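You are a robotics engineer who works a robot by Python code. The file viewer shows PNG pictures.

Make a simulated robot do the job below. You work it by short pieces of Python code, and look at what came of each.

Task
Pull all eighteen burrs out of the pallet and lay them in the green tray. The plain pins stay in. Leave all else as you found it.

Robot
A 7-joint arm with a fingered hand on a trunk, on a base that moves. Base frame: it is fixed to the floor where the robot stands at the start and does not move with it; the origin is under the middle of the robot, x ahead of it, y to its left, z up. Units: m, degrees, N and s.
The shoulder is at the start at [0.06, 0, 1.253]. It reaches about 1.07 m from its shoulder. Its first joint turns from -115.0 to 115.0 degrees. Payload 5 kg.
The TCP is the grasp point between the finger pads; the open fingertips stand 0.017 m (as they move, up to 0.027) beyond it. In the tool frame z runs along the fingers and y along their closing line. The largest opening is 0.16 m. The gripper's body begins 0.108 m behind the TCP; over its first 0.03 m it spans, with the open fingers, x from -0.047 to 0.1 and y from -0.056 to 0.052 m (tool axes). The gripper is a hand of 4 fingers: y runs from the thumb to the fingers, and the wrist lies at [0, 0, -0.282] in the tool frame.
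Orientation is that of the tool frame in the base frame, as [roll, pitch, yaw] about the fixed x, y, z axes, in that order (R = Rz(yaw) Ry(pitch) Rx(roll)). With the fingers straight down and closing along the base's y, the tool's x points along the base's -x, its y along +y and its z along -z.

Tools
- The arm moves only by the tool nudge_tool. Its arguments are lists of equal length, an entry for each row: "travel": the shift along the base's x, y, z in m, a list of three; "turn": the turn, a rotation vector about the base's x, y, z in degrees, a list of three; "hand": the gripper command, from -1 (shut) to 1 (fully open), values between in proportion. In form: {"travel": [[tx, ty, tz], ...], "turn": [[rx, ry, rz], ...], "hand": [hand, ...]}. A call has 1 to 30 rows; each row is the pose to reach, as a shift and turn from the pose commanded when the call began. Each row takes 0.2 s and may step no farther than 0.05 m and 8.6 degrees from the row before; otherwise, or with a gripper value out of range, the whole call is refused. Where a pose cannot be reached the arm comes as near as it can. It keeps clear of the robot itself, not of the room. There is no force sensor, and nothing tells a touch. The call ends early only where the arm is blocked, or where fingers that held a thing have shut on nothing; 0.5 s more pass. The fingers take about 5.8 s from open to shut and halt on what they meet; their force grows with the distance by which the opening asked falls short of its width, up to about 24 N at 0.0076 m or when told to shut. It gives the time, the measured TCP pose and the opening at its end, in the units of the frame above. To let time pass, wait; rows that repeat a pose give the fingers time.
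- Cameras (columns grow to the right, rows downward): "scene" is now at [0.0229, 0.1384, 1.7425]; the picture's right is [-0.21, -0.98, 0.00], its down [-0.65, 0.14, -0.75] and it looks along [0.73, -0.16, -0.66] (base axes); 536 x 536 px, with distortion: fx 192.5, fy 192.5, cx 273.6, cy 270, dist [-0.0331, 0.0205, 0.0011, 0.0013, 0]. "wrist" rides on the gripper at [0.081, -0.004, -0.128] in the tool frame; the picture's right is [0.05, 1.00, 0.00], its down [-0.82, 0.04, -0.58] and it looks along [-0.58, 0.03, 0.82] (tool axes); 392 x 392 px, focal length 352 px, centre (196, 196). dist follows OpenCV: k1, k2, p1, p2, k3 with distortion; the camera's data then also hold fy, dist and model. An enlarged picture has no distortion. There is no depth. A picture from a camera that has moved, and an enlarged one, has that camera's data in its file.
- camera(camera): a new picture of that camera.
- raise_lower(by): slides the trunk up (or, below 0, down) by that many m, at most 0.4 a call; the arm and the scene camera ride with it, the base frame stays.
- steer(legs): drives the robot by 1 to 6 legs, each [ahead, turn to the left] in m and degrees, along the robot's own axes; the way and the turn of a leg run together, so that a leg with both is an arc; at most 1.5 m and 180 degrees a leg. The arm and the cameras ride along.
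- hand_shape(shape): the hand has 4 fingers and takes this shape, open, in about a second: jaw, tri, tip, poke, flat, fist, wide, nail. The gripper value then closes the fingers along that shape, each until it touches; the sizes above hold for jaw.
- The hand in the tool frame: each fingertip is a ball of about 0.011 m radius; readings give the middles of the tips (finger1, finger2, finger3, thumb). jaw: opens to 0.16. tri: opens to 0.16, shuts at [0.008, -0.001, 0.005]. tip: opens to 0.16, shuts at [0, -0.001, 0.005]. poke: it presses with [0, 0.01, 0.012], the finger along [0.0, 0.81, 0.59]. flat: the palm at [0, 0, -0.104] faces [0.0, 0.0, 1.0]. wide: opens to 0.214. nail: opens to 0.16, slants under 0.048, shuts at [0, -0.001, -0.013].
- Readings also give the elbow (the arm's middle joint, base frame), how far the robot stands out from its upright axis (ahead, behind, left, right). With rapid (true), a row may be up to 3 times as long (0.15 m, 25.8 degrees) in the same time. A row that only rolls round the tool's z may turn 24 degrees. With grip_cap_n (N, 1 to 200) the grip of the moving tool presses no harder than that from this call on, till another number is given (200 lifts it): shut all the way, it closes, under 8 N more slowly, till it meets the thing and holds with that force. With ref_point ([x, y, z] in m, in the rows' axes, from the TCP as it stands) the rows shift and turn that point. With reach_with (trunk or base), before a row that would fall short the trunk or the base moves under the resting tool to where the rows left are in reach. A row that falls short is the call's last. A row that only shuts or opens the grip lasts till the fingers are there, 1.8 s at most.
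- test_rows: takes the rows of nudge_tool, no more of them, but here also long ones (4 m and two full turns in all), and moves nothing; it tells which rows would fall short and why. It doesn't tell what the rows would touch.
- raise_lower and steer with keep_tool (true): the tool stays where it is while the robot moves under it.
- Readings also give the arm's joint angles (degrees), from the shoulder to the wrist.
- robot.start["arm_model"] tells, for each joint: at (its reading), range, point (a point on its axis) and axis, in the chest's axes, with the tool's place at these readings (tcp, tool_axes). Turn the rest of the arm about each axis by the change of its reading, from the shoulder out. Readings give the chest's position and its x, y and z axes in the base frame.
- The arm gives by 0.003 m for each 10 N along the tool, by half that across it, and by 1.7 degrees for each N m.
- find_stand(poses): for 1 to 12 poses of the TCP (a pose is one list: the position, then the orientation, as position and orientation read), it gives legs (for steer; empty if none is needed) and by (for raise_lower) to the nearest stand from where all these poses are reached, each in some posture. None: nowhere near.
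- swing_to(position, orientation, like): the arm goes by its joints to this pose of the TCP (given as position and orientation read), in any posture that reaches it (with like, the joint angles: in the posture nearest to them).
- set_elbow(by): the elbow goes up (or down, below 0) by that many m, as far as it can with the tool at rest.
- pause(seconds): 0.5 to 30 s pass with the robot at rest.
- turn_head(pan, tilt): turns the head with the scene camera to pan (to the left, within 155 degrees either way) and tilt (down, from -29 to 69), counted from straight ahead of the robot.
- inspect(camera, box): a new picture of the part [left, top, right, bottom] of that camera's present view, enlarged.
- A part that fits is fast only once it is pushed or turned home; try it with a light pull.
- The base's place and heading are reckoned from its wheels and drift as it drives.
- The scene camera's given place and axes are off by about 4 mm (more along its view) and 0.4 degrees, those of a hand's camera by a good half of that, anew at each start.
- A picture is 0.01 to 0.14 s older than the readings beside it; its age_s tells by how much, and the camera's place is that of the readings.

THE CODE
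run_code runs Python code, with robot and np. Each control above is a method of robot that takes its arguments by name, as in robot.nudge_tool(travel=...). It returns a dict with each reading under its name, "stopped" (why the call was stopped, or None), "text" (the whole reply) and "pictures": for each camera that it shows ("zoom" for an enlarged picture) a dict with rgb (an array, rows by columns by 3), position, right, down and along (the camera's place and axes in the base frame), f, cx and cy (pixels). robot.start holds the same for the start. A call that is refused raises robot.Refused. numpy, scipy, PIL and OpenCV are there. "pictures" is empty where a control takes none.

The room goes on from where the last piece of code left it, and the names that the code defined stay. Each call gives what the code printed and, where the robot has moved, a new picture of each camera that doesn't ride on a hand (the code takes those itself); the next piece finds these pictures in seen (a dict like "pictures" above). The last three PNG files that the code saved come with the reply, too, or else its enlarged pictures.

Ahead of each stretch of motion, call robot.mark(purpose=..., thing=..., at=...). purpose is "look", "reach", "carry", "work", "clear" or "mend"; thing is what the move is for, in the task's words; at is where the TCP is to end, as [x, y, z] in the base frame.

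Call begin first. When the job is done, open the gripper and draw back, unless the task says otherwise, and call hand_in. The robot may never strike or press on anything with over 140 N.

Request:
begin()

```text
The code runs in /workdir/runs/start0.
t: 0.0
position: [0.3873, -0.3382, 1.2002]
orientation: [-180.0, 0.0, 180.0]
finger_gap: 0.1599
shape: jaw
fingertips: [[0.0299, 0.0902, 0.0069], [0.0004, 0.0897, 0.0077], [-0.0307, 0.0896, 0.0066], [-0.0001, -0.0918, 0.0042]]
joint angles: [86.7, 13.3, 46.4, 107.7, -31.7, 74.8, -147.2]
elbow: [0.0952, -0.1122, 1.6223]
trunk travel left (down, up): [-0.862, 0.128]
robot x, y, heading: [0.0015, -0.0016, 0.0]
stands out: [0.455, 0.302, 0.345, 0.446]
chest position: [0.0, -0.0001, 1.2525]
chest axes: [[1.0, 0.0, 0.0], [0.0, 1.0, 0.0], [0.0, 0.0, 1.0]]
head pan, tilt: [-12.3, 41.5]
at 0 s; pictures: scene
```

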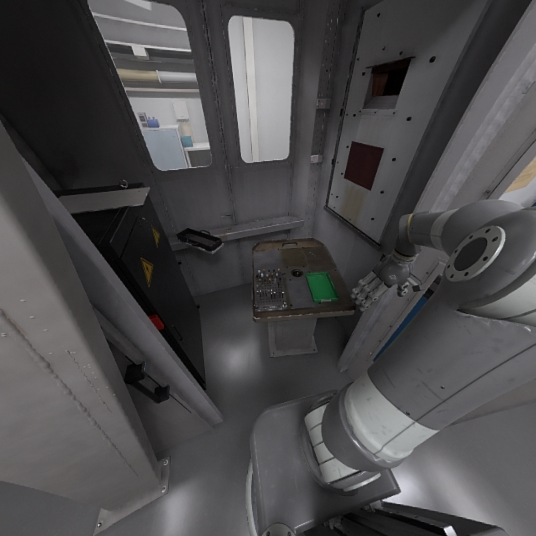

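```python
print(robot.start.keys())
print(robot.start['arm_model'])
print({k:v for k,v in robot.start['pictures']['scene'].items() if k!='rgb'})
r=robot.inspect(camera='scene', box=[240,225,360,345])
print(r['text'])
r2=robot.inspect(camera='scene', box=[246,262,298,314])
print({k:v for k,v in r2['pictures']['zoom'].items() if k!='rgb'})
from PIL import Image
Image.fromarray(r['pictures']['zoom']['rgb']).save('a.png')
Image.fromarray(r2['pictures']['zoom']['rgb']).save('b.png')
w=robot.camera(camera='wrist')
Image.fromarray(w['pictures']['wrist']['rgb']).save('c.png')
```

```text
dict_keys(['stopped', 'text', 't', 'position', 'orientation', 'finger_gap', 'shape', 'fingertips', 'joint angles', 'elbow', 'trunk travel left (down, up)', 'robot x, y, heading', 'stands out', 'chest position', 'chest axes', 'head pan, tilt', 'pictures', 'arm_model'])
{'at': [86.73, 13.26, 46.38, 107.67, -31.66, 74.84, -147.19], 'range': [[-112.0, 112.0], [-18.0, 155.0], [-147.0, 147.0], [2.0, 147.0], [-164.0, 164.0], [-164.0, 164.0], [-172.0, 172.0]], 'point': [[0.06, 0.0, -0.0999], [0.06, 0.0001, 0.0001], [0.0615, -0.0265, 0.113], [0.0951, -0.1134, 0.3704], [0.1955, -0.1962, 0.3491], [0.3883, -0.3379, 0.2298], [0.3883, -0.3379, 0.1598]], 'axis': [[0.0, 0.0, -1.0], [0.9984, 0.0571, 0.0], [0.0131, -0.2289, 0.9734], [0.6485, 0.7429, 0.166], [0.7212, -0.5299, -0.4461], [0.7281, 0.4684, -0.5005], [-0.0001, -0.0006, -1.0]], 'slides': [False, False, False, False, False, False, False], 'tcp': [0.3883, -0.338, -0.0519], 'tool_axes': [[-1.0, 0.0007, 0.0001], [0.0007, 1.0, -0.0006], [-0.0001, -0.0006, -1.0]]}
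{'position': array([0.0229, 0.1384, 1.7425]), 'right': array([-0.2134, -0.977 ,  0.    ]), 'down': array([-0.6478,  0.1416, -0.7485]), 'along': array([ 0.7313, -0.1597, -0.6631]), 'f': 192.5, 'cx': 273.6, 'cy': 270.0, 'fy': 192.5, 'dist': array([-0.0331,  0.0205,  0.0011,  0.0013,  0.    ]), 'model': 'radial', 'age_s': 0.086}
4.44 times; it has an f, cx and cy of its own
{'position': array([0.0229, 0.1384, 1.7425]), 'right': array([-0.2134, -0.977 ,  0.    ]), 'down': array([-0.6478,  0.1416, -0.7485]), 'along': array([ 0.7313, -0.1597, -0.6631]), 'f': 1978.4, 'cx': 284.5, 'cy': 82.7, 'age_s': 0.086}
at 0 s; pictures: a.png, b.png, c.png
```

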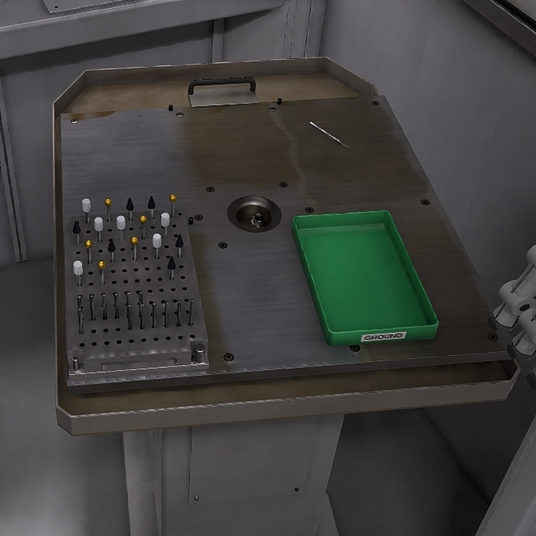

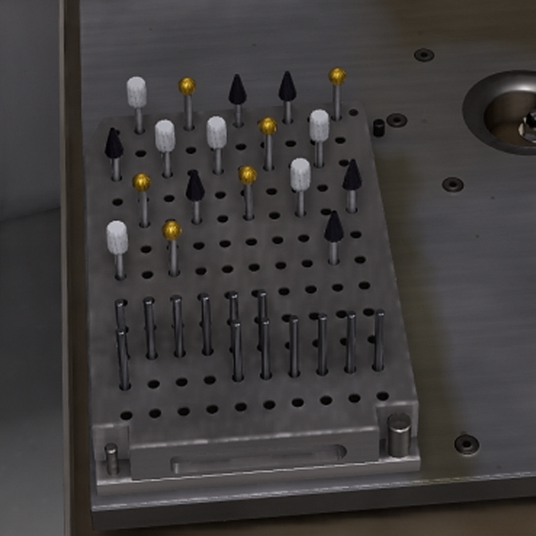

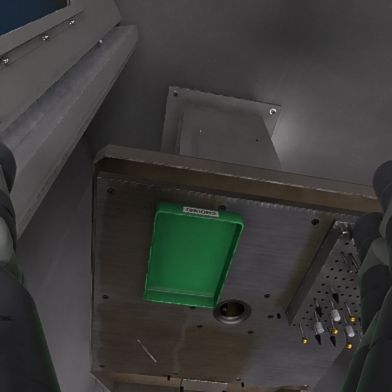

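```python
import cv2
from scipy.spatial.transform import Rotation as Rot
def meta(p): return {k:v for k,v in p.items() if k!='rgb'}
def save(p,n,s=1):
    im=Image.fromarray(p['rgb'] if isinstance(p,dict) else p)
    if s!=1: im=im.resize((int(im.width*s),int(im.height*s)),Image.BICUBIC)
    im.save(n)
def ray(p,u,v):
    if 'dist' in p and p['dist'] is not None:
        K=np.array([[p['f'],0,p['cx']],[0,p.get('fy',p['f']),p['cy']],[0,0,1]])
        x,y=cv2.undistortPoints(np.array([[[u,v]]],float),K,np.array(p['dist']))[0,0]
    else:
        x=(u-p['cx'])/p['f']; y=(v-p['cy'])/p['f']
    d=np.array(p['along'])+x*np.array(p['right'])+y*np.array(p['down'])
    return np.array(p['position']),d/np.linalg.norm(d)
def proj(p,X):
    d=np.array(X)-np.array(p['position'])
    z=d@np.array(p['along'])
    return np.stack([p['cx']+p['f']*(d@np.array(p['right']))/z,p['cy']+p['f']*(d@np.array(p['down']))/z],-1)
def tri(rays):
    A=np.zeros((3,3));b=np.zeros(3)
    for o,d in rays:
        M=np.eye(3)-np.outer(d,d);A+=M;b+=M@o
    X=np.linalg.solve(A,b)
    return X,[np.linalg.norm(np.cross(X-o,d)) for o,d in rays]
def onz(p,u,v,z):
    o,d=ray(p,u,v); return o+d*(z-o[2])/d[2]
def zoom(cam,box): return robot.inspect(camera=cam,box=box)['pictures']['zoom']
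S0=r['pictures']['zoom']; S1=r2['pictures']['zoom']; W0=w['pictures']['wrist']
print(meta(W0))
W1=zoom('wrist',[272,250,392,370]); save(W1,'a.png',2); print(meta(W1))
S2=zoom('scene',[250,264,286,300]); save(S2,'b.png',2); print(meta(S2))
S3=zoom('scene',[330,230,440,340]); save(S3,'c.png',2)
```

```text
{'position': array([ 0.3083, -0.3418,  1.3299]), 'right': array([-4.930e-02,  9.988e-01, -6.000e-04]), 'down': array([0.8165, 0.0406, 0.576 ]), 'along': array([ 0.5752,  0.0279, -0.8175]), 'f': 352.0, 'cx': 196.0, 'cy': 196.0, 'age_s': 0.072}
{'position': array([ 0.3083, -0.3418,  1.3299]), 'right': array([-4.930e-02,  9.988e-01, -6.000e-04]), 'down': array([0.8165, 0.0406, 0.576 ]), 'along': array([ 0.5752,  0.0279, -0.8175]), 'f': 1149.8, 'cx': -248.3, 'cy': -176.4, 'age_s': 0.072}
{'position': array([0.0229, 0.1384, 1.7425]), 'right': array([-0.2134, -0.977 ,  0.    ]), 'down': array([-0.6478,  0.1416, -0.7485]), 'along': array([ 0.7313, -0.1597, -0.6631]), 'f': 2862.9, 'cx': 351.7, 'cy': 89.5, 'age_s': 0.086}
at 0 s; pictures: a.png, b.png, c.png
```

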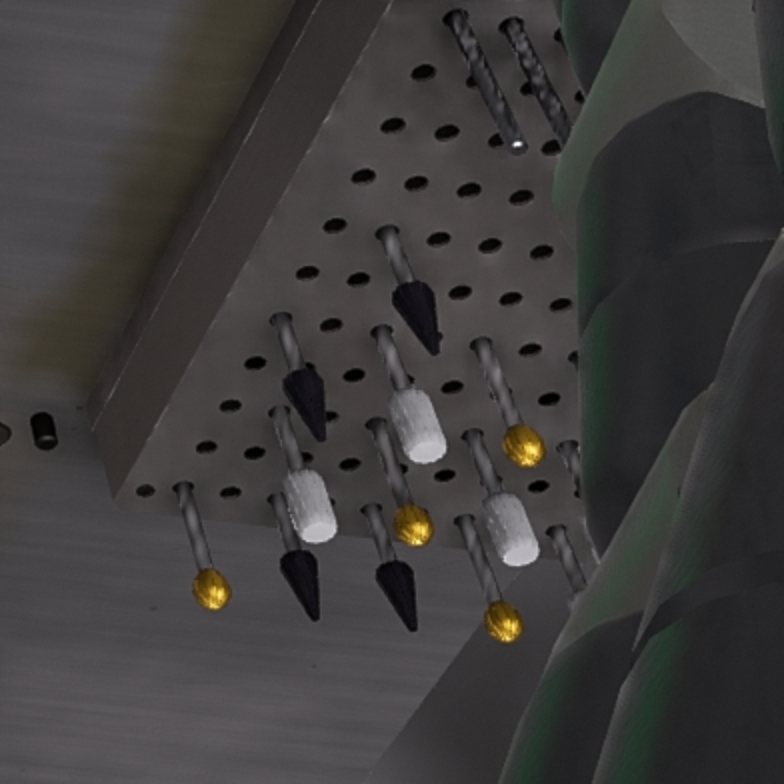

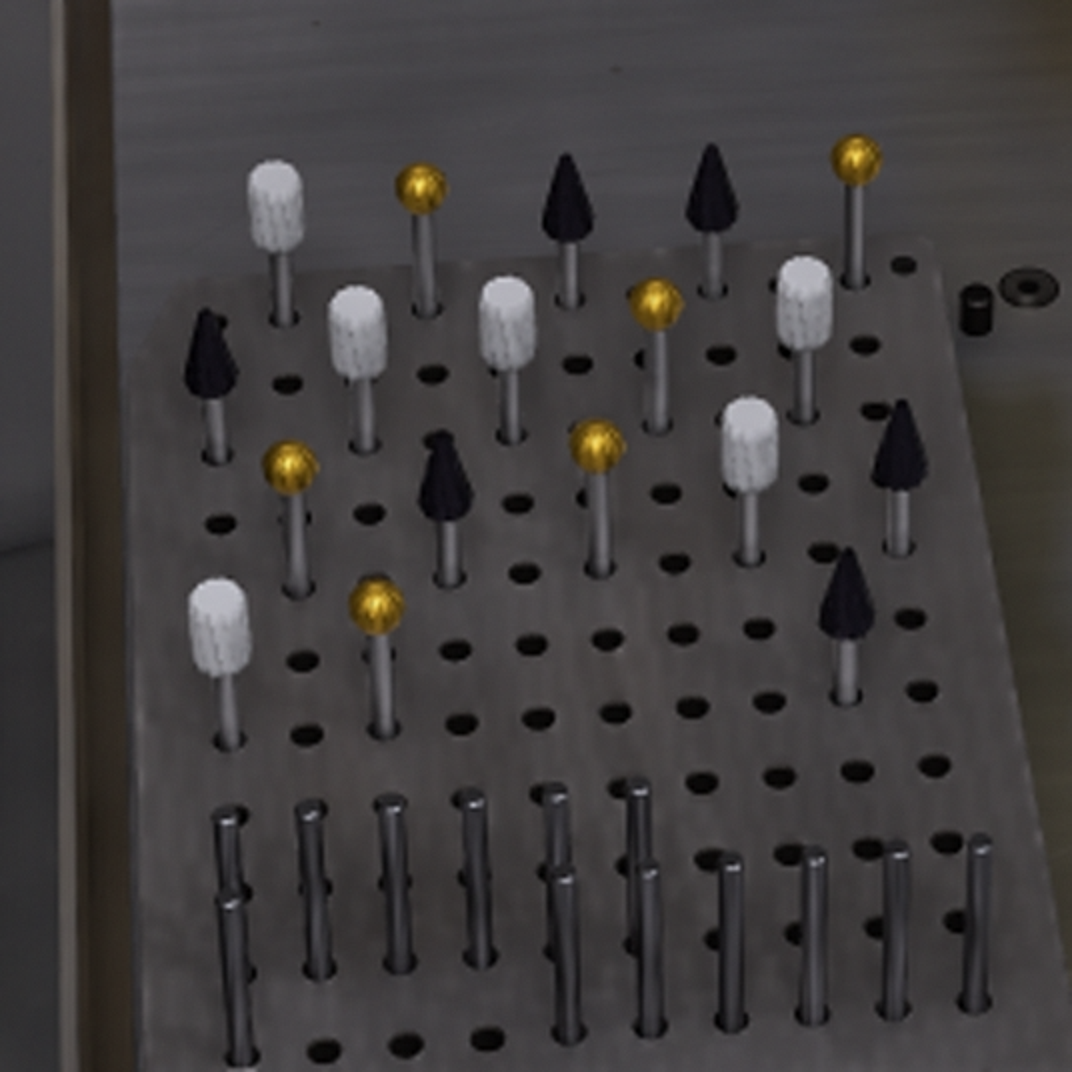

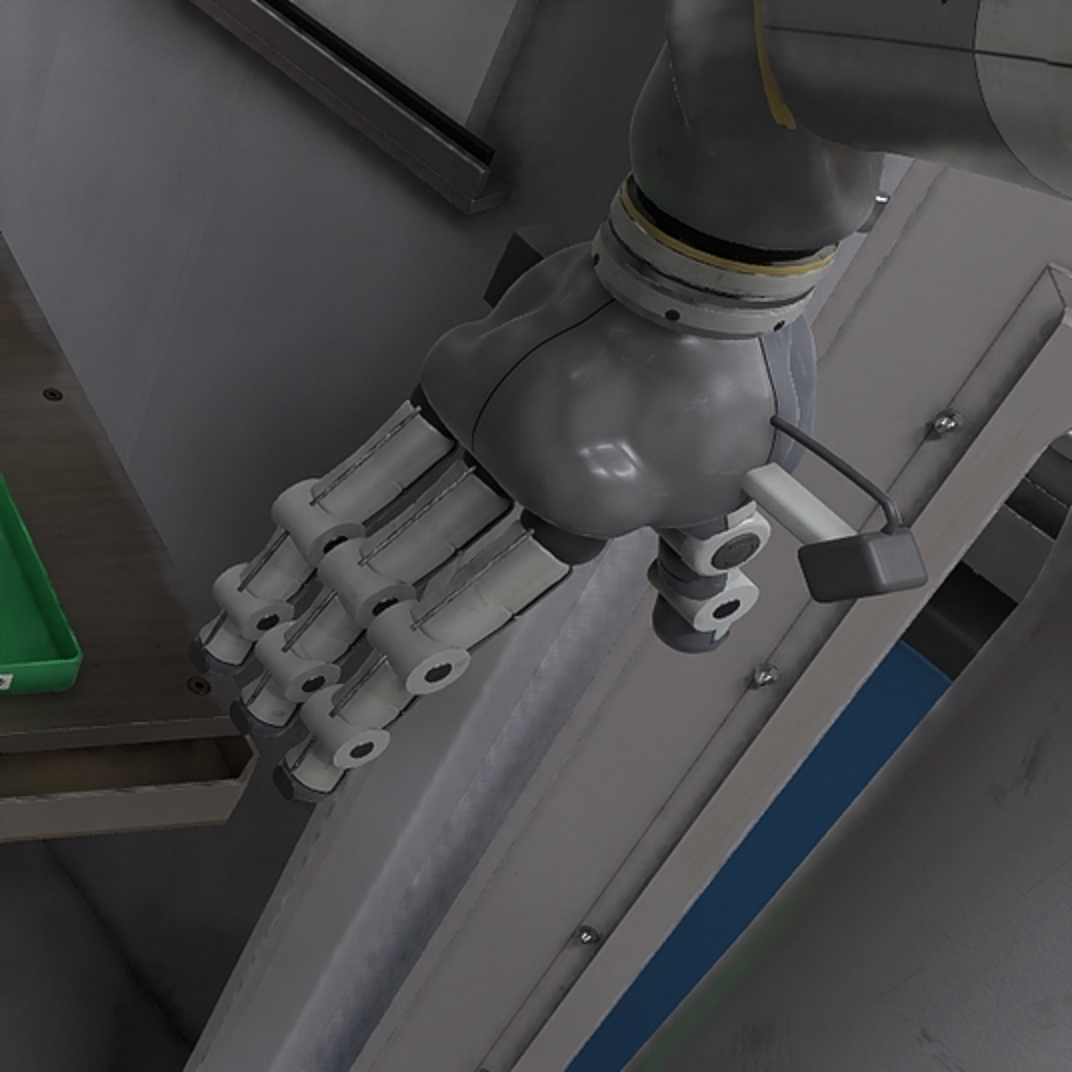

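```python
pairs={'g1':((857,160),(211,590)),'h1':((856,283),(183,487)),'g2':((657,304),(412,525)),'h2':((658,427),(377,423)),'g3':((597,446),(522,445)),'h3':((600,570),(481,343)),'g4':((421,188),(503,622)),'h4':((427,310),(464,520)),
'hc':((903,265),(146,491)),'ha':((910,618),(335,225)),'hb':((922,691),(363,177)),'hd':((934,766),(393,125)),'he':((946,843),(424,72)),'ctip':((849,548),(436,353)),'ch':((847,697),(387,231)),'wtop':((749,410),(427,447)),'wh':((751,558),(381,330)),'pin':((981,843),(518,146)),'pinh':((976,1005),(456,16))}
for k,(a,b) in pairs.items():
    X,e=tri([ray(S2,a[0]/2-.25,a[1]/2-.25),ray(W1,b[0]/2-.25,b[1]/2-.25)]);print(k,X.round(4),np.round(e,4))
for k,(a,b) in {'tr_fl':((293,217),(216,307)),'tr_fr':((388,211),(144,299)),'tr_nl':((328,335),(244,216)),'tr_nr':((438,324),(157,202)),'screw':((228,357),(315,222)),'screw2':((492,337),(111,191)),'scr3':((425,202),(106,297))}.items():
    X,e=tri([ray(S0,*a),ray(W0,*b)]);print(k,X.round(4),np.round(e,4))
```

```text
g1 [ 0.9325 -0.0949  0.9207] [0.0029 0.0029]
h1 [ 0.9317 -0.095   0.8852] [0.0031 0.0031]
g2 [ 0.8972 -0.0427  0.9203] [0.003 0.003]
h2 [ 0.8963 -0.0425  0.8852] [0.0032 0.0032]
g3 [ 0.8581 -0.0217  0.92  ] [0.003 0.003]
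h3 [ 0.8571 -0.0216  0.8849] [0.0033 0.0033]
g4 [ 9.452e-01 -7.000e-04  9.200e-01] [0.0034 0.0034]
h4 [ 9.448e-01 -7.000e-04  8.845e-01] [0.0035 0.0035]
hc [ 0.9345 -0.1064  0.8855] [0.0028 0.0028]
ha [ 0.8163 -0.0784  0.8876] [0.0047 0.0047]
hb [ 0.7955 -0.0758  0.8879] [0.0047 0.0047]
hd [ 0.7744 -0.0731  0.8882] [0.0049 0.0049]
he [ 0.7534 -0.0705  0.8885] [0.005 0.005]
ctip [ 0.8097 -0.0633  0.928 ] [0.0024 0.0024]
ch [ 0.8092 -0.0635  0.8856] [0.0028 0.0028]
wtop [ 0.8539 -0.0527  0.9262] [0.0019 0.0019]
wh [ 0.8529 -0.0532  0.8853] [0.0028 0.0028]
pin [ 0.7244 -0.0684  0.9318] [0.0024 0.0024]
pinh [ 0.7238 -0.0686  0.8862] [0.0028 0.0028]
tr_fl [ 0.8986 -0.2721  0.8764] [0.001 0.001]
tr_fr [ 0.8801 -0.4166  0.877 ] [0.001 0.001]
tr_nl [ 0.6756 -0.2432  0.8665] [0.0034 0.0034]
tr_nr [ 0.6544 -0.3888  0.8712] [0.0068 0.0068]
screw [ 0.6917 -0.1121  0.8456] [0.0025 0.0025]
screw2 [ 0.6453 -0.4671  0.846 ] [0.0003 0.0003]
scr3 [ 0.9164 -0.5013  0.847 ] [0.0005 0.0005]
at 0 s; pictures: none, as the robot has not moved
```

```python
S4=zoom('scene',[170,290,416,536]); save(S4,'a.png',2)
S5=zoom('scene',[280,100,536,400]); save(S5,'b.png',2)
S6=zoom('scene',[130,130,390,390]); save(S6,'c.png',2)
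P=[[0.95,0.03,0.92,180,0,180],[0.93,-0.095,0.92,180,0,180],[0.81,-0.06,0.92,180,0,180],[0.82,0.06,1.0,180,0,180],[0.95,0.03,1.0,180,0,180],[0.78,-0.33,0.88,180,0,180]]
print(robot.find_stand(poses=P)['text'])
```

```text
legs: [[0.3, 0.0]]
by: 0.0
at 0 s; pictures: scene, a.png, b.png, c.png
```

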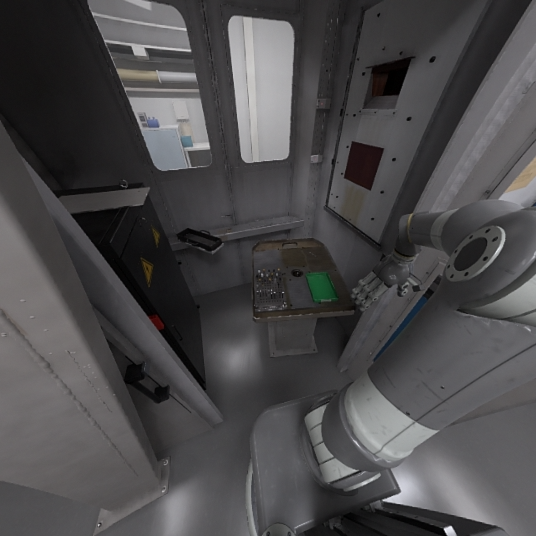

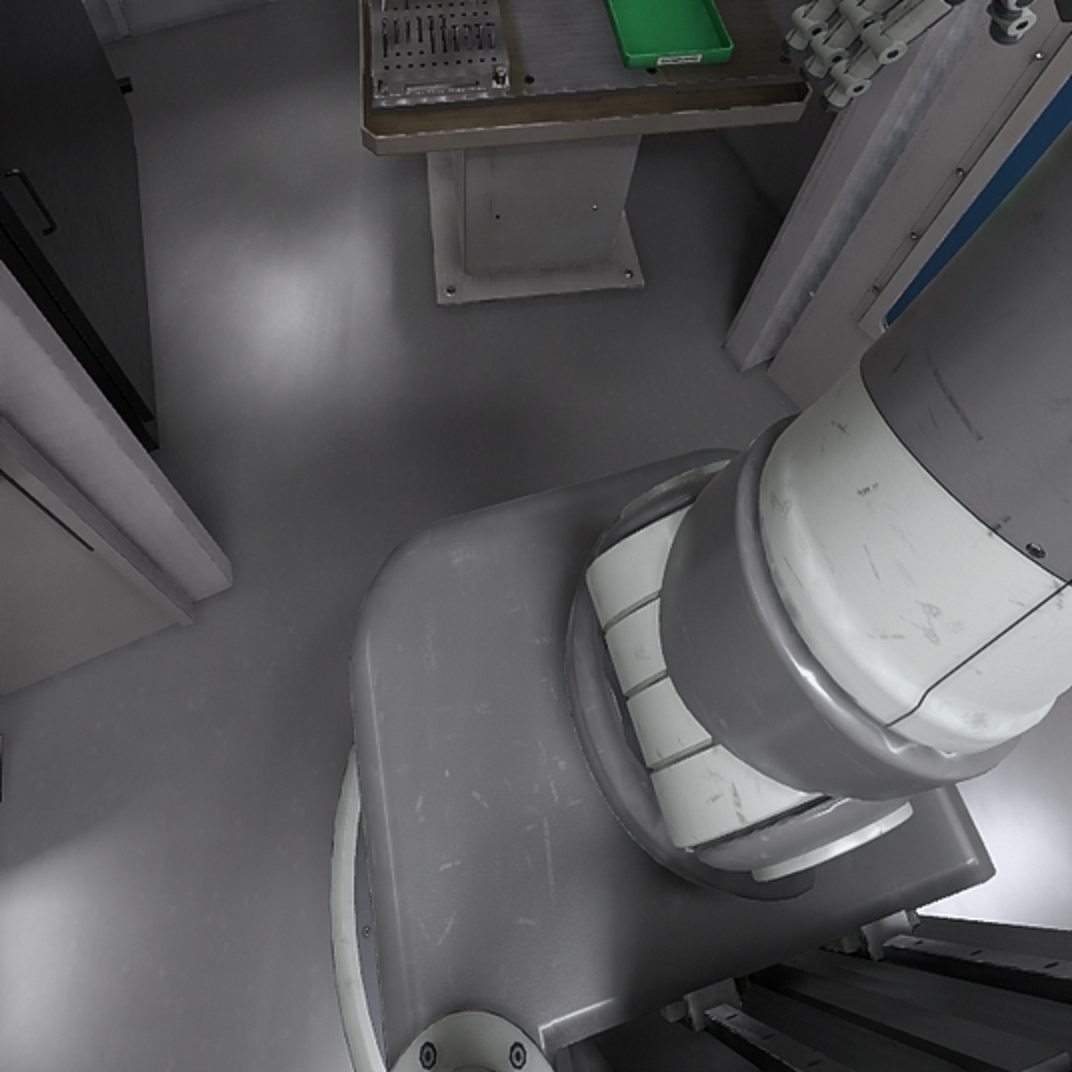

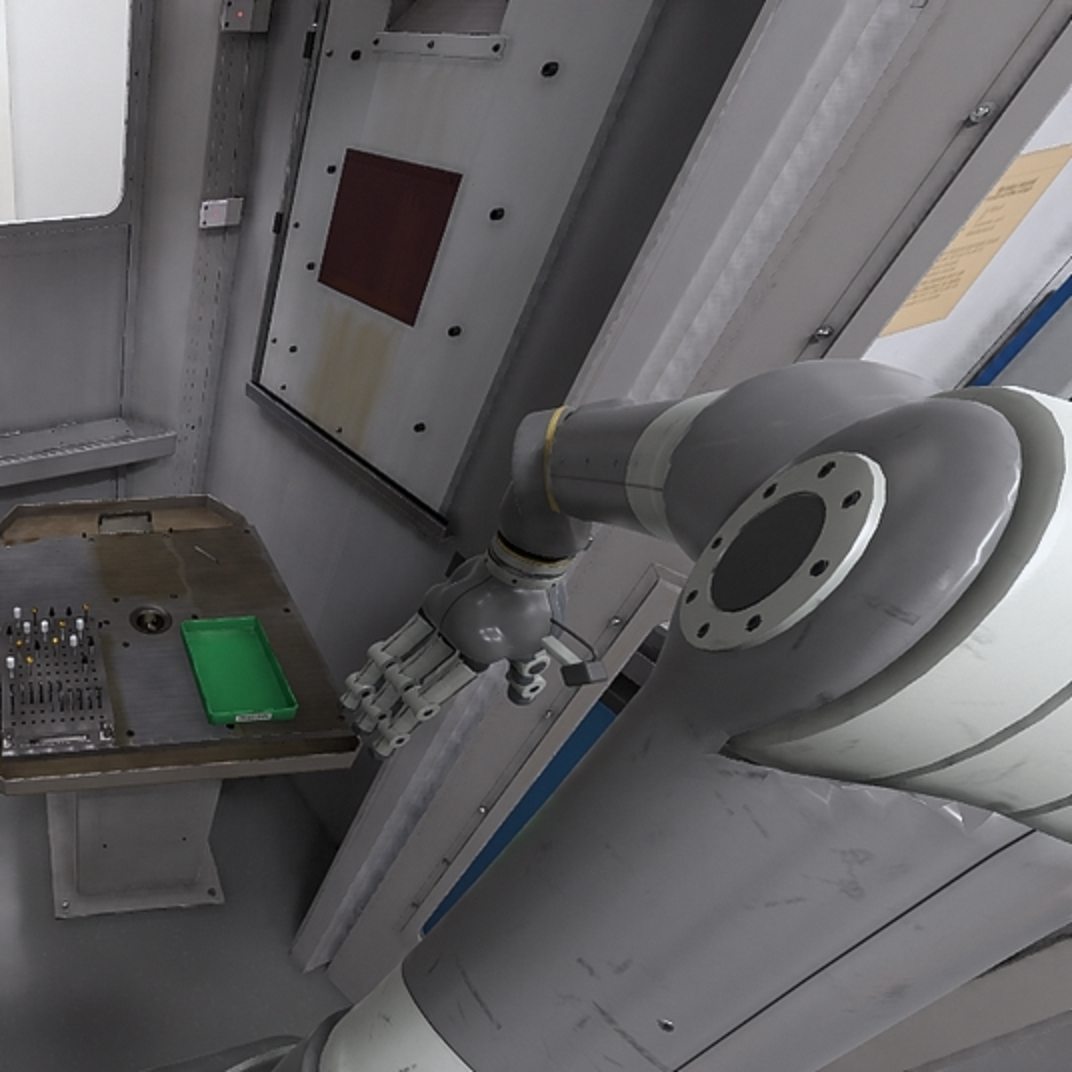

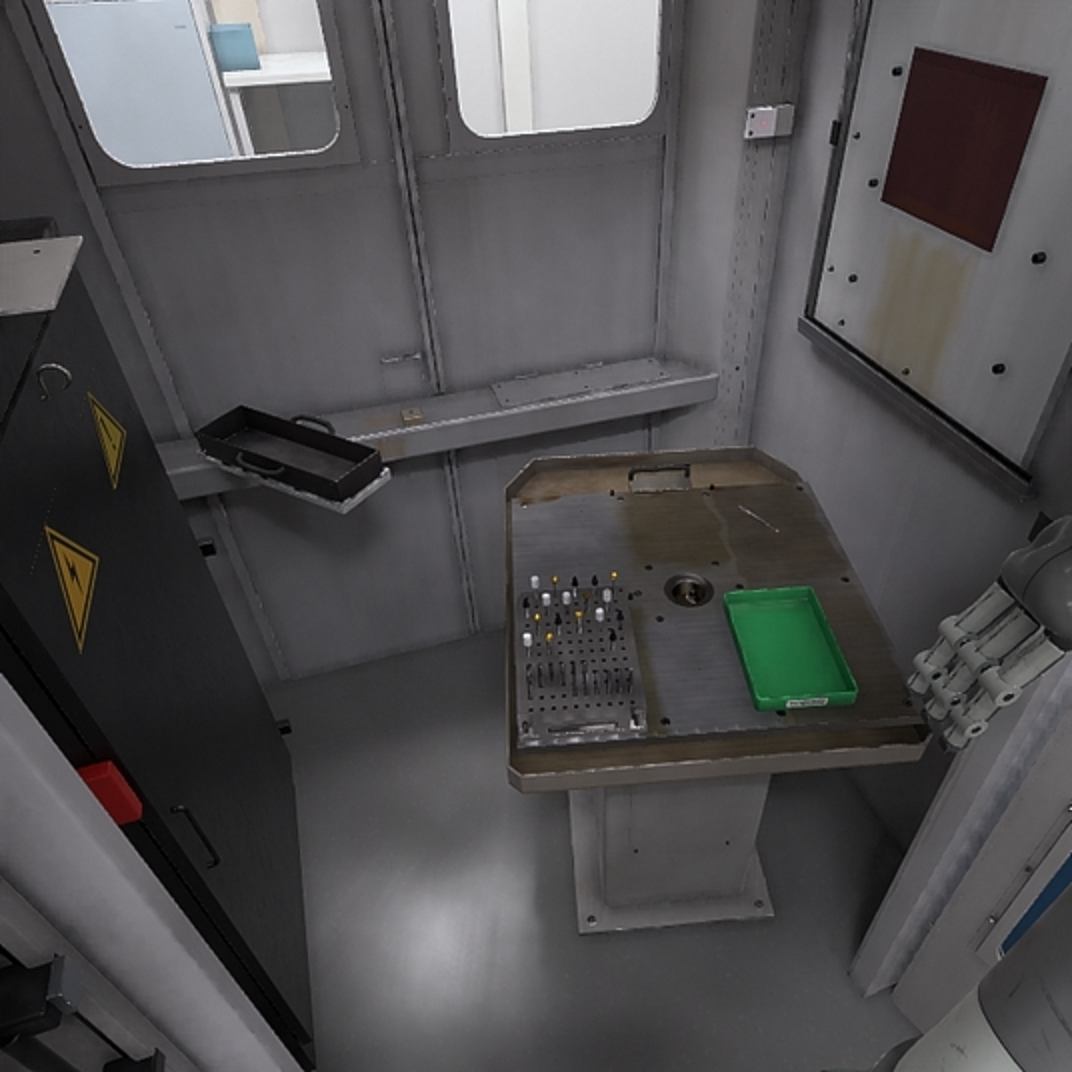

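```python
for k,(u,v) in {'rpost_in':(724,347),'rpost_out':(741,372),'rdoor':(769,375),'lpost':(232,585),'lpost_in':(230,562),'lpost2':(194,602),'ped_l':(437,304),'ped_r':(645,287),'cab':(158,447)}.items():
    print(k,onz(S4,u/2,v/2,0).round(3))
for z in (0.25,0.3,0.35):
    print(z,[onz(S4,u/2,v/2,z).round(3) for u,v in [(430,522),(700,450),(352,680),(995,875)]])
for k,(a,b) in {'pan_nr':((512,381),(107,146)),'pan_nr2':((519,366),(94,163))}.items():
    X,e=tri([ray(S0,*a),ray(W0,*b)]);print(k,X.round(4),np.round(e,4))
for u,v in [(72,415),(512,381),(57,405)]: print(onz(S0,u,v,0.82).round(3))
print(onz(W0,137,27,0),onz(W0,120,22,0),onz(W0,167,86,0),onz(W0,282,104,0))
```

```text
rpost_in [ 0.582 -0.544  0.   ]
rpost_out [ 0.531 -0.556  0.   ]
rdoor [ 0.514 -0.607  0.   ]
lpost [0.404 0.433 0.   ]
lpost_in [0.436 0.436 0.   ]
lpost2 [0.395 0.495 0.   ]
ped_l [0.79  0.004 0.   ]
ped_r [ 0.731 -0.435 -0.   ]
cab [0.641 0.564 0.   ]
0.25 [array([0.363, 0.099, 0.25 ]), array([ 0.365, -0.338,  0.25 ]), array([0.211, 0.235, 0.25 ]), array([-0.123, -0.488,  0.25 ])]
0.3 [array([0.351, 0.1  , 0.3  ]), array([ 0.353, -0.322,  0.3  ]), array([0.205, 0.232, 0.3  ]), array([-0.118, -0.467,  0.3  ])]
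0.35 [array([0.34 , 0.102, 0.35 ]), array([ 0.342, -0.306,  0.35 ]), array([0.199, 0.229, 0.35 ]), array([-0.113, -0.446,  0.35 ])]
pan_nr [ 0.5821 -0.4716  0.821 ] [0.0062 0.0062]
pan_nr2 [ 0.6133 -0.4991  0.8134] [0.0008 0.0008]
[0.661 0.101 0.82 ]
[ 0.59  -0.473  0.82 ]
[0.68  0.117 0.82 ]
[ 0.54104492 -0.53510124  0.        ] [ 0.52820097 -0.59257532  0.        ] [ 0.74042945 -0.43123104  0.        ] [0.78871584 0.01713809 0.        ]
at 0 s; pictures: none, as the robot has not moved
```

```python
AM=robot.start['arm_model']
def fk(q,full=False):
    R=np.eye(3);t=np.zeros(3);pts=[]
    for i in range(7):
        p=np.array(AM['point'][i]);a=np.array(AM['axis'][i]);a=a/np.linalg.norm(a)
        pts.append(R@p+t)
        Ri=Rot.from_rotvec(a*np.radians(q[i]-AM['at'][i])).as_matrix()
        t=R@(p-Ri@p)+t;R=R@Ri
    P=R@np.array(AM['tcp'])+t; T=R@np.array(AM['tool_axes']).T
    return (P,T,pts) if full else (P,T)
pt=np.array(AM['point'])
print(np.linalg.norm(pt[3]-pt[1]),np.linalg.norm(pt[5]-pt[3]))
for e in (2,20,40,60,90,120,147):
    q=list(AM['at']);q[3]=e;P_,T_,ps=fk(q,True);print(e,np.linalg.norm(ps[5]-ps[1]))
def Rtool(az,tilt=0):
    # tool x at azimuth az, fingers down, then fingers swung towards az by tilt
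    R0=np.array([[1,0,0],[0,-1,0],[0,0,-1.]])
    return Rot.from_euler('z',az,degrees=True).as_matrix()@Rot.from_euler('y',-tilt,degrees=True).as_matrix()@R0
def rpy(R): return Rot.from_matrix(R).as_euler('xyz',degrees=True)
print(Rtool(-8,55).round(2))
P=[[0.95,0.03,0.905,*rpy(Rtool(37))],[0.93,-0.095,0.905,*rpy(Rtool(37))],[0.95,0.03,1.0,*rpy(Rtool(37))],[0.71,-0.28,0.88,*rpy(Rtool(-8,55))],[0.70,-0.36,0.88,*rpy(Rtool(-8,55))],[0.85,-0.38,0.88,*rpy(Rtool(-8,55))]]
print(robot.find_stand(poses=[[float(x) for x in p] for p in P])['text'])
```

```text
0.3888911801519803 0.3951390261667404
2 0.7812898776996504
20 0.7819167282695482
40 0.7600489520515737
60 0.7150891499340257
90 0.6075231032697808
120 0.4585631557508073
147 0.2974593681633529
[[ 0.57 -0.14  0.81]
 [-0.08 -0.99 -0.11]
 [ 0.82  0.   -0.57]]
legs: [[0.3, 0.0]]
by: 0.0
at 0 s; pictures: scene
```

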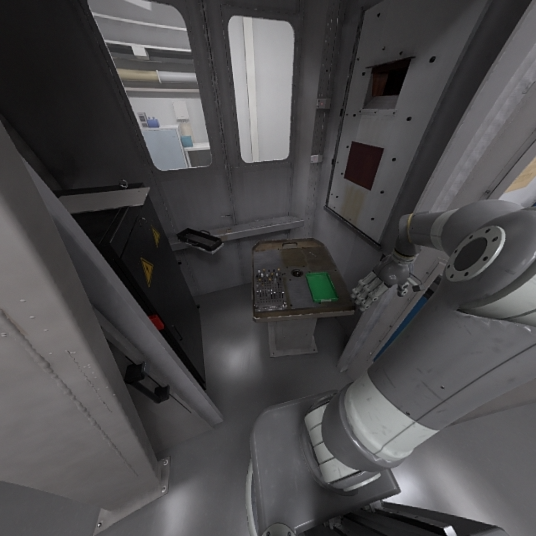

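```python
robot.mark(purpose='reach',thing='burrs in the pallet',at=[0.587,-0.338,1.2])
r=robot.hand_shape(shape='tip');print(r['text'])
r=robot.steer(legs=[[0.2,0]]);print(r['text'])
last=r
W2=robot.camera(camera='wrist')['pictures']['wrist'];save(W2,'a.png',2)
S7=zoom('scene',[330,230,440,340]); save(S7,'c.png',2)
```

```text
t: 0.9
position: [0.3873, -0.3382, 1.2003]
orientation: [-180.0, 0.0, 180.0]
finger_gap: 0.1599
shape: tip
fingertips: [[0.0294, 0.124, -0.0139], [0.0004, 0.0897, 0.0077], [-0.0308, 0.1241, -0.0131], [-0.0002, -0.0927, 0.0036]]
joint angles: [86.7, 13.3, 46.4, 107.7, -31.7, 74.8, -147.2]
elbow: [0.0952, -0.1122, 1.6223]
trunk travel left (down, up): [-0.862, 0.128]
robot x, y, heading: [0.0015, -0.0016, 0.0]
stands out: [0.455, 0.302, 0.345, 0.447]
chest position: [0.0, -0.0002, 1.2525]
chest axes: [[1.0, 0.0, 0.0], [0.0, 1.0, 0.0001], [0.0, -0.0001, 1.0]]
head pan, tilt: [-12.3, 41.5]
t: 2.9
position: [0.5856, -0.3387, 1.2001]
orientation: [179.9, 0.0, 179.8]
finger_gap: 0.1599
shape: tip
fingertips: [[0.0304, 0.1246, -0.0153], [0.0004, 0.0897, 0.0077], [-0.0308, 0.1251, -0.0146], [-0.0002, -0.0927, 0.0036]]
joint angles: [86.7, 13.3, 46.4, 107.7, -31.7, 74.9, -147.2]
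elbow: [0.2935, -0.1125, 1.6231]
trunk travel left (down, up): [-0.862, 0.128]
robot x, y, heading: [0.1992, 0.0018, -0.1]
stands out: [0.454, 0.302, 0.345, 0.446]
chest position: [0.1991, 0.0009, 1.2521]
chest axes: [[1.0, -0.0029, 0.0004], [0.0029, 1.0, 0.0001], [-0.0004, -0.0001, 1.0]]
head pan, tilt: [-12.3, 41.5]
at 3 s; pictures: scene, a.png, c.png
```

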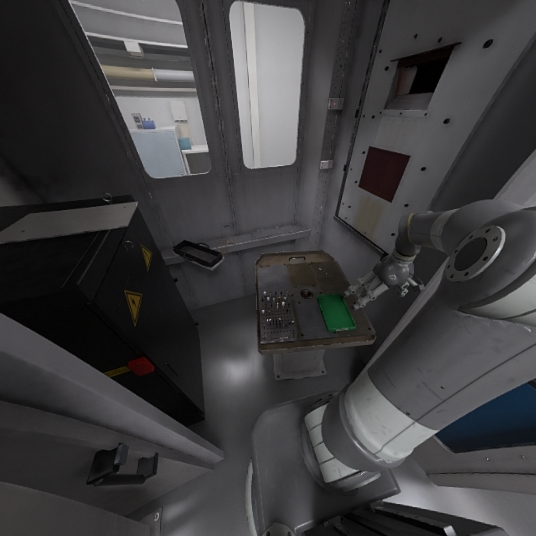

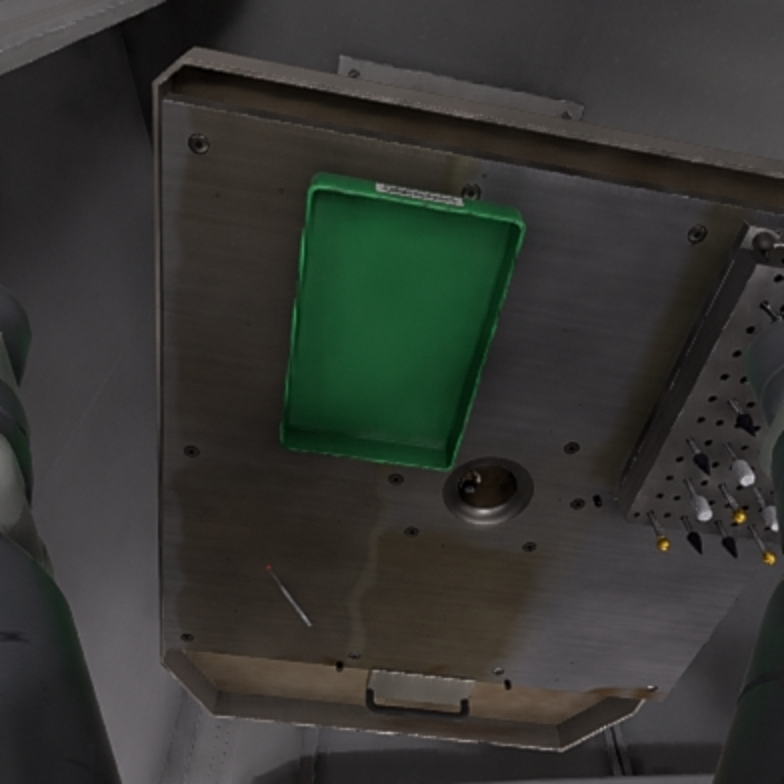

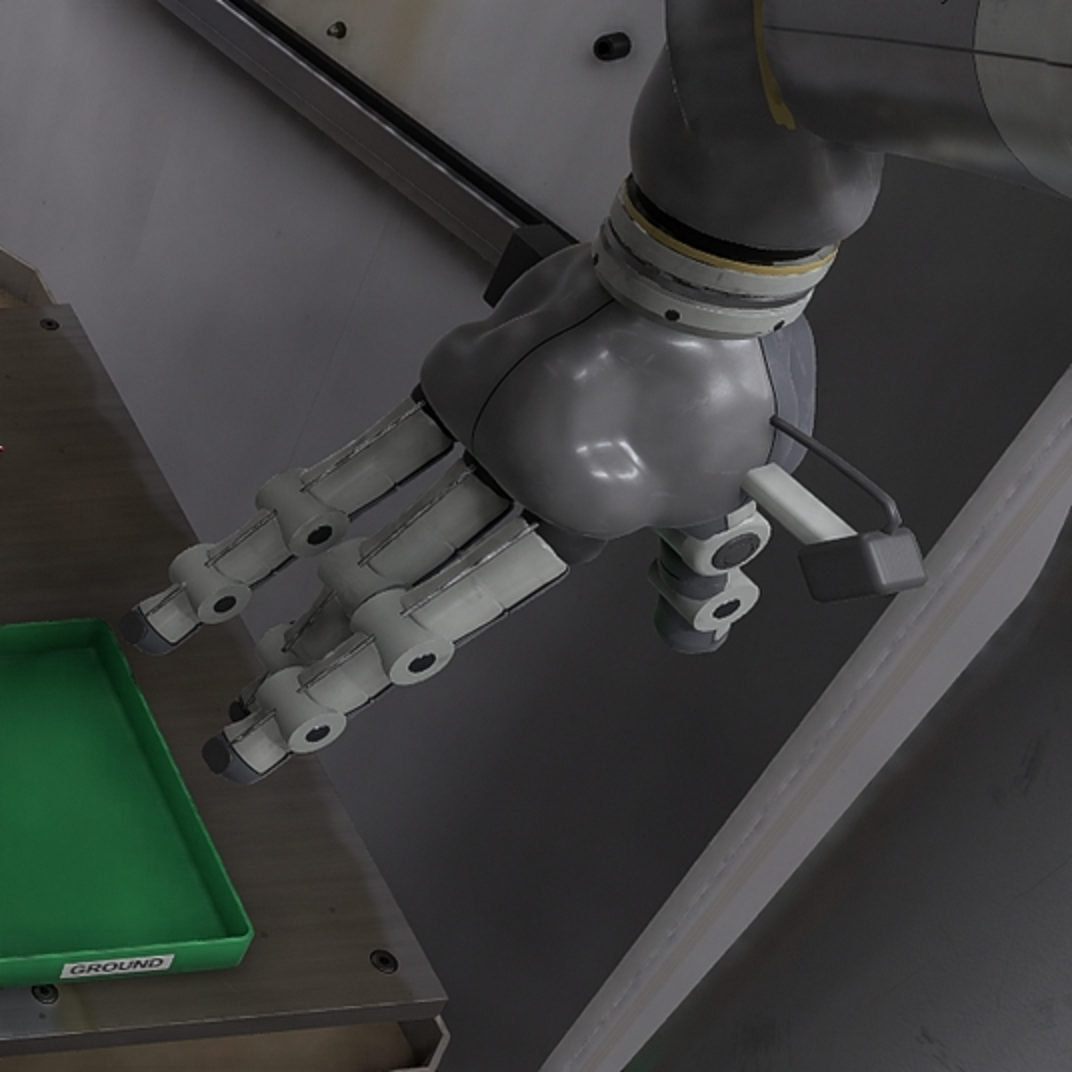

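```python
S8=zoom('scene',[252,286,308,342]); save(S8,'a.png',2)
W3=zoom('wrist',[272,170,392,290]); save(W3,'b.png',2)
S9=zoom('scene',[308,284,366,342]); save(S9,'c.png',2)
print(meta(S8),meta(W3))
st1=last
```

```text
{'position': array([0.2214, 0.1383, 1.7426]), 'right': array([-2.163e-01, -9.763e-01, -1.000e-04]), 'down': array([-0.6471,  0.1435, -0.7488]), 'along': array([ 0.7311, -0.1619, -0.6628]), 'f': 1835.2, 'cx': 206.9, 'cy': -152.9, 'age_s': 0.084} {'position': array([ 0.5047, -0.3421,  1.3295]), 'right': array([-4.800e-02,  9.989e-01, -8.000e-04]), 'down': array([0.8155, 0.0396, 0.5773]), 'along': array([ 0.5767,  0.027 , -0.8165]), 'f': 1149.8, 'cx': -248.3, 'cy': 84.9, 'age_s': 0.07}
at 3 s; pictures: a.png, b.png, c.png
```

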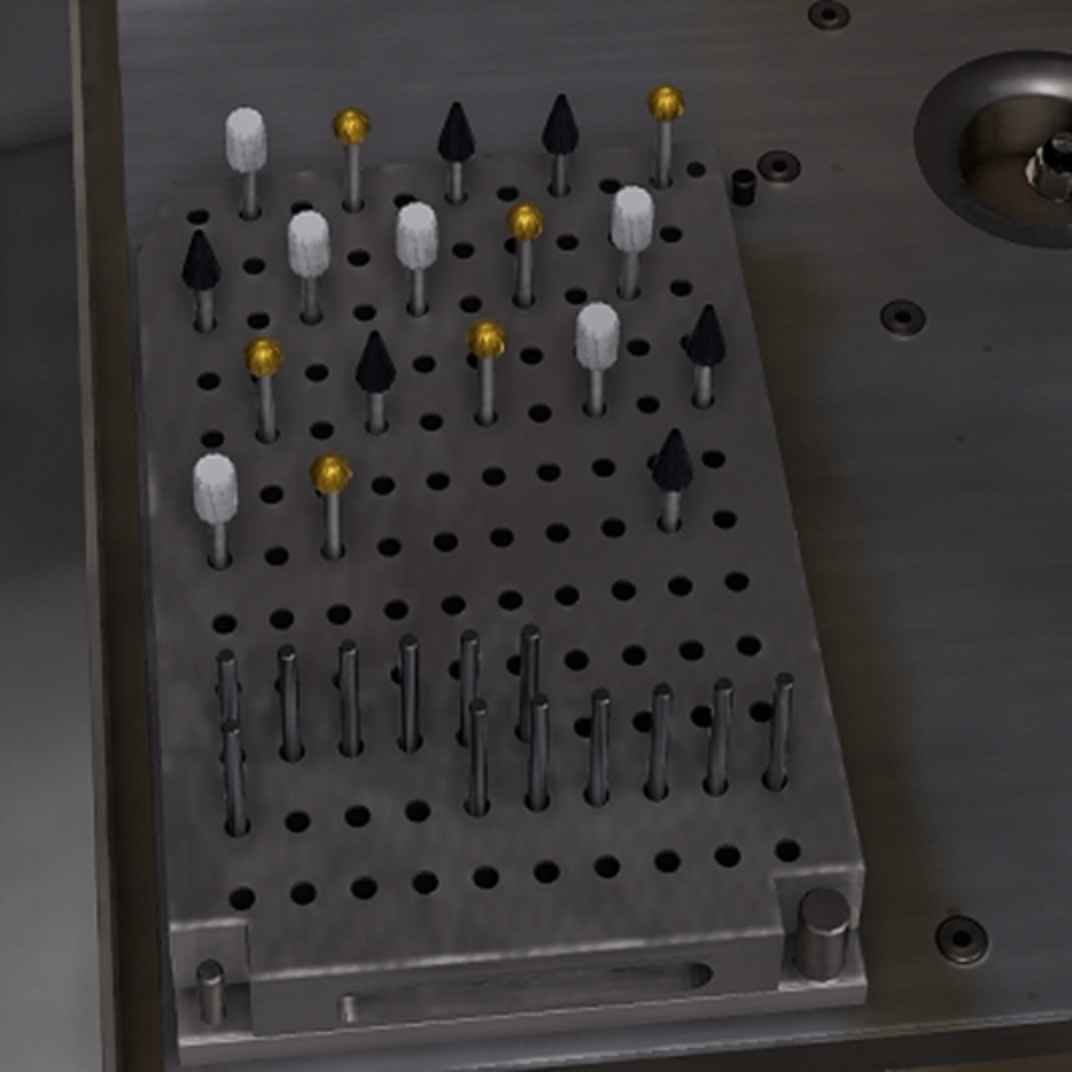

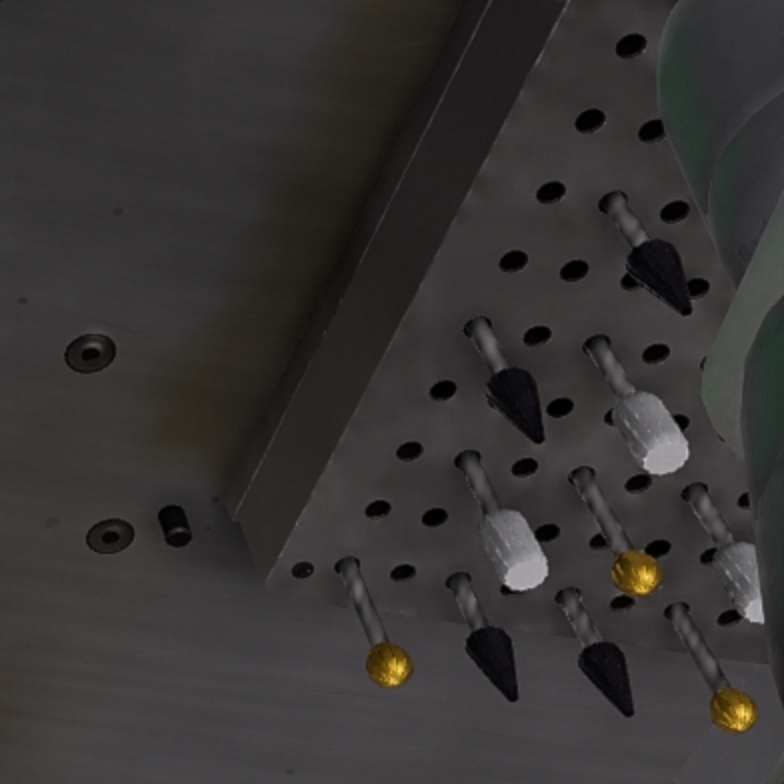

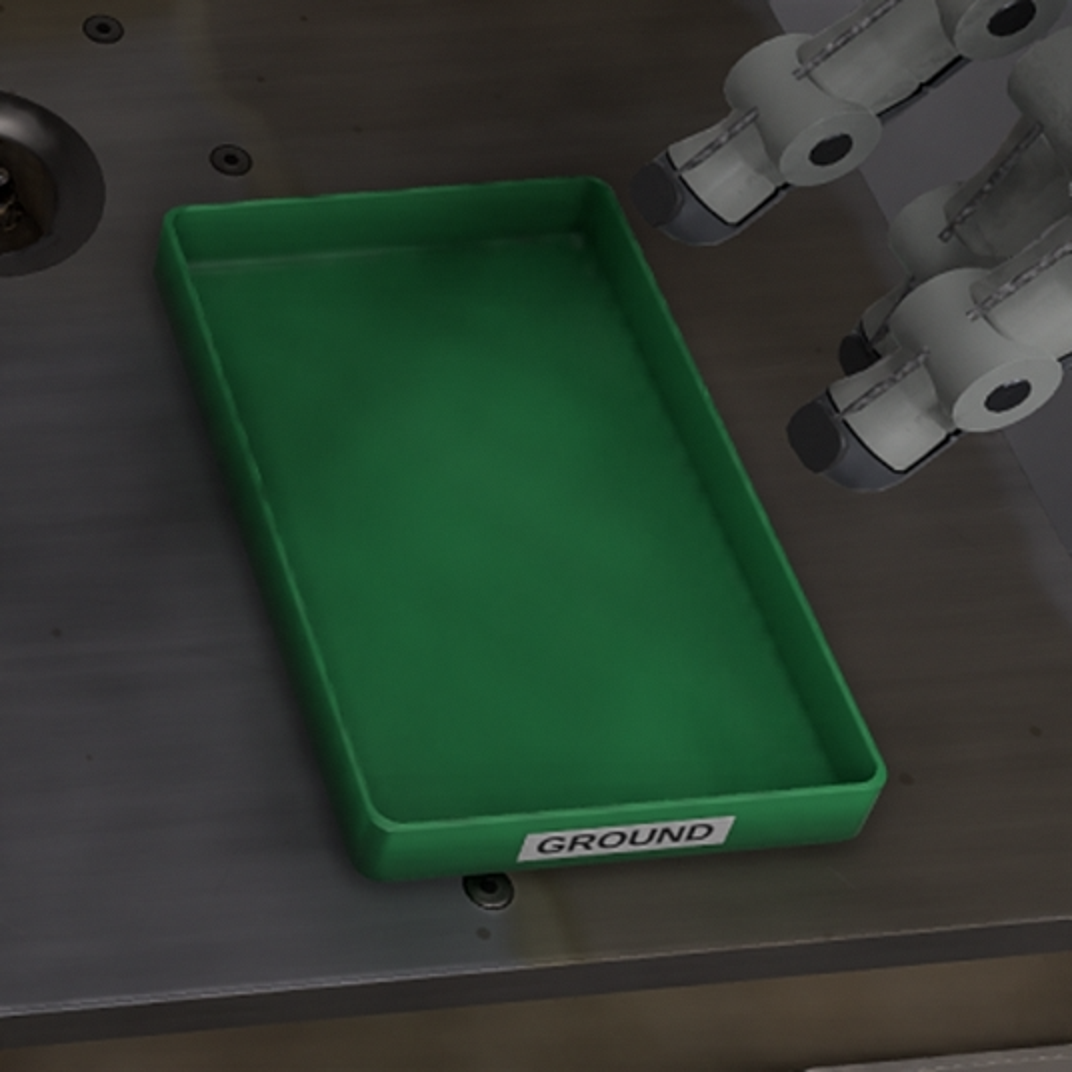

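```python
from scipy.optimize import least_squares
from scipy import ndimage as ndi
BURRS={(0,0):'g',(0,2):'k',(0,4):'k',(0,6):'g',(0,8):'w',(2,1):'w',(2,3):'g',(2,5):'w',(2,7):'w',(2,9):'k',(4,0):'k',(4,2):'w',(4,4):'g',(4,6):'k',(4,8):'g',(6,1):'k',(6,7):'g',(6,9):'w'}
PINS=[(9,c) for c in range(4,10)]+[(10,c) for c in (0,1,2,3,4,5,9)]
def blobs(p,rad):
    g=p['rgb'].astype(float).mean(2); g=ndi.gaussian_filter(g,0.7)
    k=int(rad*3.2)|1
    bg=cv2.medianBlur(np.clip(g,0,255).astype(np.uint8),max(5,int(rad*6)|1)).astype(float)
    m=g<0.6*bg
    lab,n=ndi.label(m);out=[]
    for i,s in enumerate(ndi.find_objects(lab)):
        ys,xs=np.nonzero(lab[s]==i+1);A=len(ys)
        if A<0.9*rad*rad or A>5*rad*rad: continue
        if s[0].start==0 or s[1].start==0 or s[0].stop==m.shape[0] or s[1].stop==m.shape[1]: continue
        C=np.cov(np.stack([xs,ys]))+np.eye(2)/12;ev=np.linalg.eigvalsh(C)
        if A/(4*np.pi*np.sqrt(ev.prod()))<0.955 or ev[1]/ev[0]>4: continue
        out.append((xs.mean()+s[1].start,ys.mean()+s[0].start,A))
    return np.array(out)
RC=np.array([(r_,c_) for r_ in range(12) for c_ in range(10)],float)
def match(p,rad,seed=None,pred=None,tol=None):
    B=blobs(p,rad)
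    if pred is None:
        H,_=cv2.findHomography(np.array([s[0] for s in seed],float),np.array([s[1] for s in seed],float))
        pred=cv2.perspectiveTransform(RC[None],H)[0]
    for it,t in enumerate((tol or rad*1.5,rad*0.5,rad*0.2)):
        D=np.linalg.norm(pred[:,None]-B[None,:,:2],axis=2);j=D.argmin(1);ok=D.min(1)<t
        H,inl=cv2.findHomography(RC[ok],B[j[ok],:2],cv2.RANSAC,rad*0.15)
        pred=cv2.perspectiveTransform(RC[None],H)[0]
    ok2=inl.ravel()>0
    return RC[ok][ok2],B[j[ok],:2][ok2]
m8=match(S8,6,[((0,9),(99,108.5)),((1,0),(335.5,117)),((11,0),(394,425.5)),((11,9),(121,449))])
m3=match(W3,6.5,[((1,0),(189,254.5)),((8,0),(315,23)),((0,1),(201.5,286)),((6,2),(337.5,105.5)),((4,3),(328,176.5))])
print(len(m8[0]),len(m3[0]))
def grid(g,rc,h=0):
    x,y,z,yaw,dr,dc=g; a=np.array([np.cos(yaw),np.sin(yaw),0]);b=np.array([-np.sin(yaw),np.cos(yaw),0])
    rc=np.array(rc,float)
    return np.array([x,y,z+h])-rc[...,:1]*dr*a+rc[...,1:]*dc*b
def res(g): return np.concatenate([(proj(p,grid(g,m[0]))-m[1]-0.5).ravel() for p,m in ((S8,m8),(W3,m3))])
s=least_squares(res,[0.93,-0.095,0.885,-0.138,0.021,0.016]);G=s.x;print(G,np.degrees(G[3]),np.sqrt(np.mean(s.fun**2)))
for p,m in ((S8,m8),(W3,m3)):
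    s=least_squares(lambda g:(proj(p,grid([*g[:2],0.885,*g[2:]],m[0]))-m[1]-0.5).ravel(),[0.93,-0.095,-0.138,0.021,0.016]);print(s.x,np.degrees(s.x[2]),np.sqrt(np.mean(s.fun**2)))
for k,(a,b) in {'tr_fl':((172,213),(450,466)),'tr_fr':((604,183),(283,445)),'tr_nl':((382,824),(521,219)),'tr_nr':((879,779),(313,186)),'screw':((488,888),(471,191)),'screw2':((230,159),(396,479)),'scr3':((102,29),(412,531)),'floor_fl':((190,268),(443,447))}.items():
    X,e=tri([ray(S9,a[0]/2,a[1]/2),ray(W2,b[0]/2,b[1]/2)]);print(k,X.round(4),np.round(e,4))
```

```text
64 19
[ 0.93286048 -0.09536582  0.88690884 -0.11765498  0.02110055  0.01572352] -6.741133626953169 2.9819810465068506
[ 0.9304062  -0.09621443 -0.12358996  0.02081664  0.01577307] -7.081183202703419 0.19855597772628894
[ 0.93806024 -0.09402361 -0.12939185  0.02098765  0.01586127] -7.413606638402424 0.15350812274379658
tr_fl [ 0.8955 -0.2747  0.8806] [0.0002 0.0002]
tr_fr [ 0.8745 -0.4136  0.8853] [0.0009 0.0009]
tr_nl [ 0.6776 -0.2478  0.8782] [0.0001 0.0001]
tr_nr [ 0.6597 -0.3862  0.8821] [0.001 0.001]
screw [ 0.6683 -0.2802  0.8511] [0.0014 0.0014]
screw2 [ 0.9384 -0.3178  0.8506] [0.0011 0.0011]
scr3 [ 1.0062 -0.2987  0.8494] [0.0012 0.0012]
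floor_fl [ 0.8874 -0.2802  0.8635] [0.0015 0.0015]
at 3 s; pictures: none, as the robot has not moved
```

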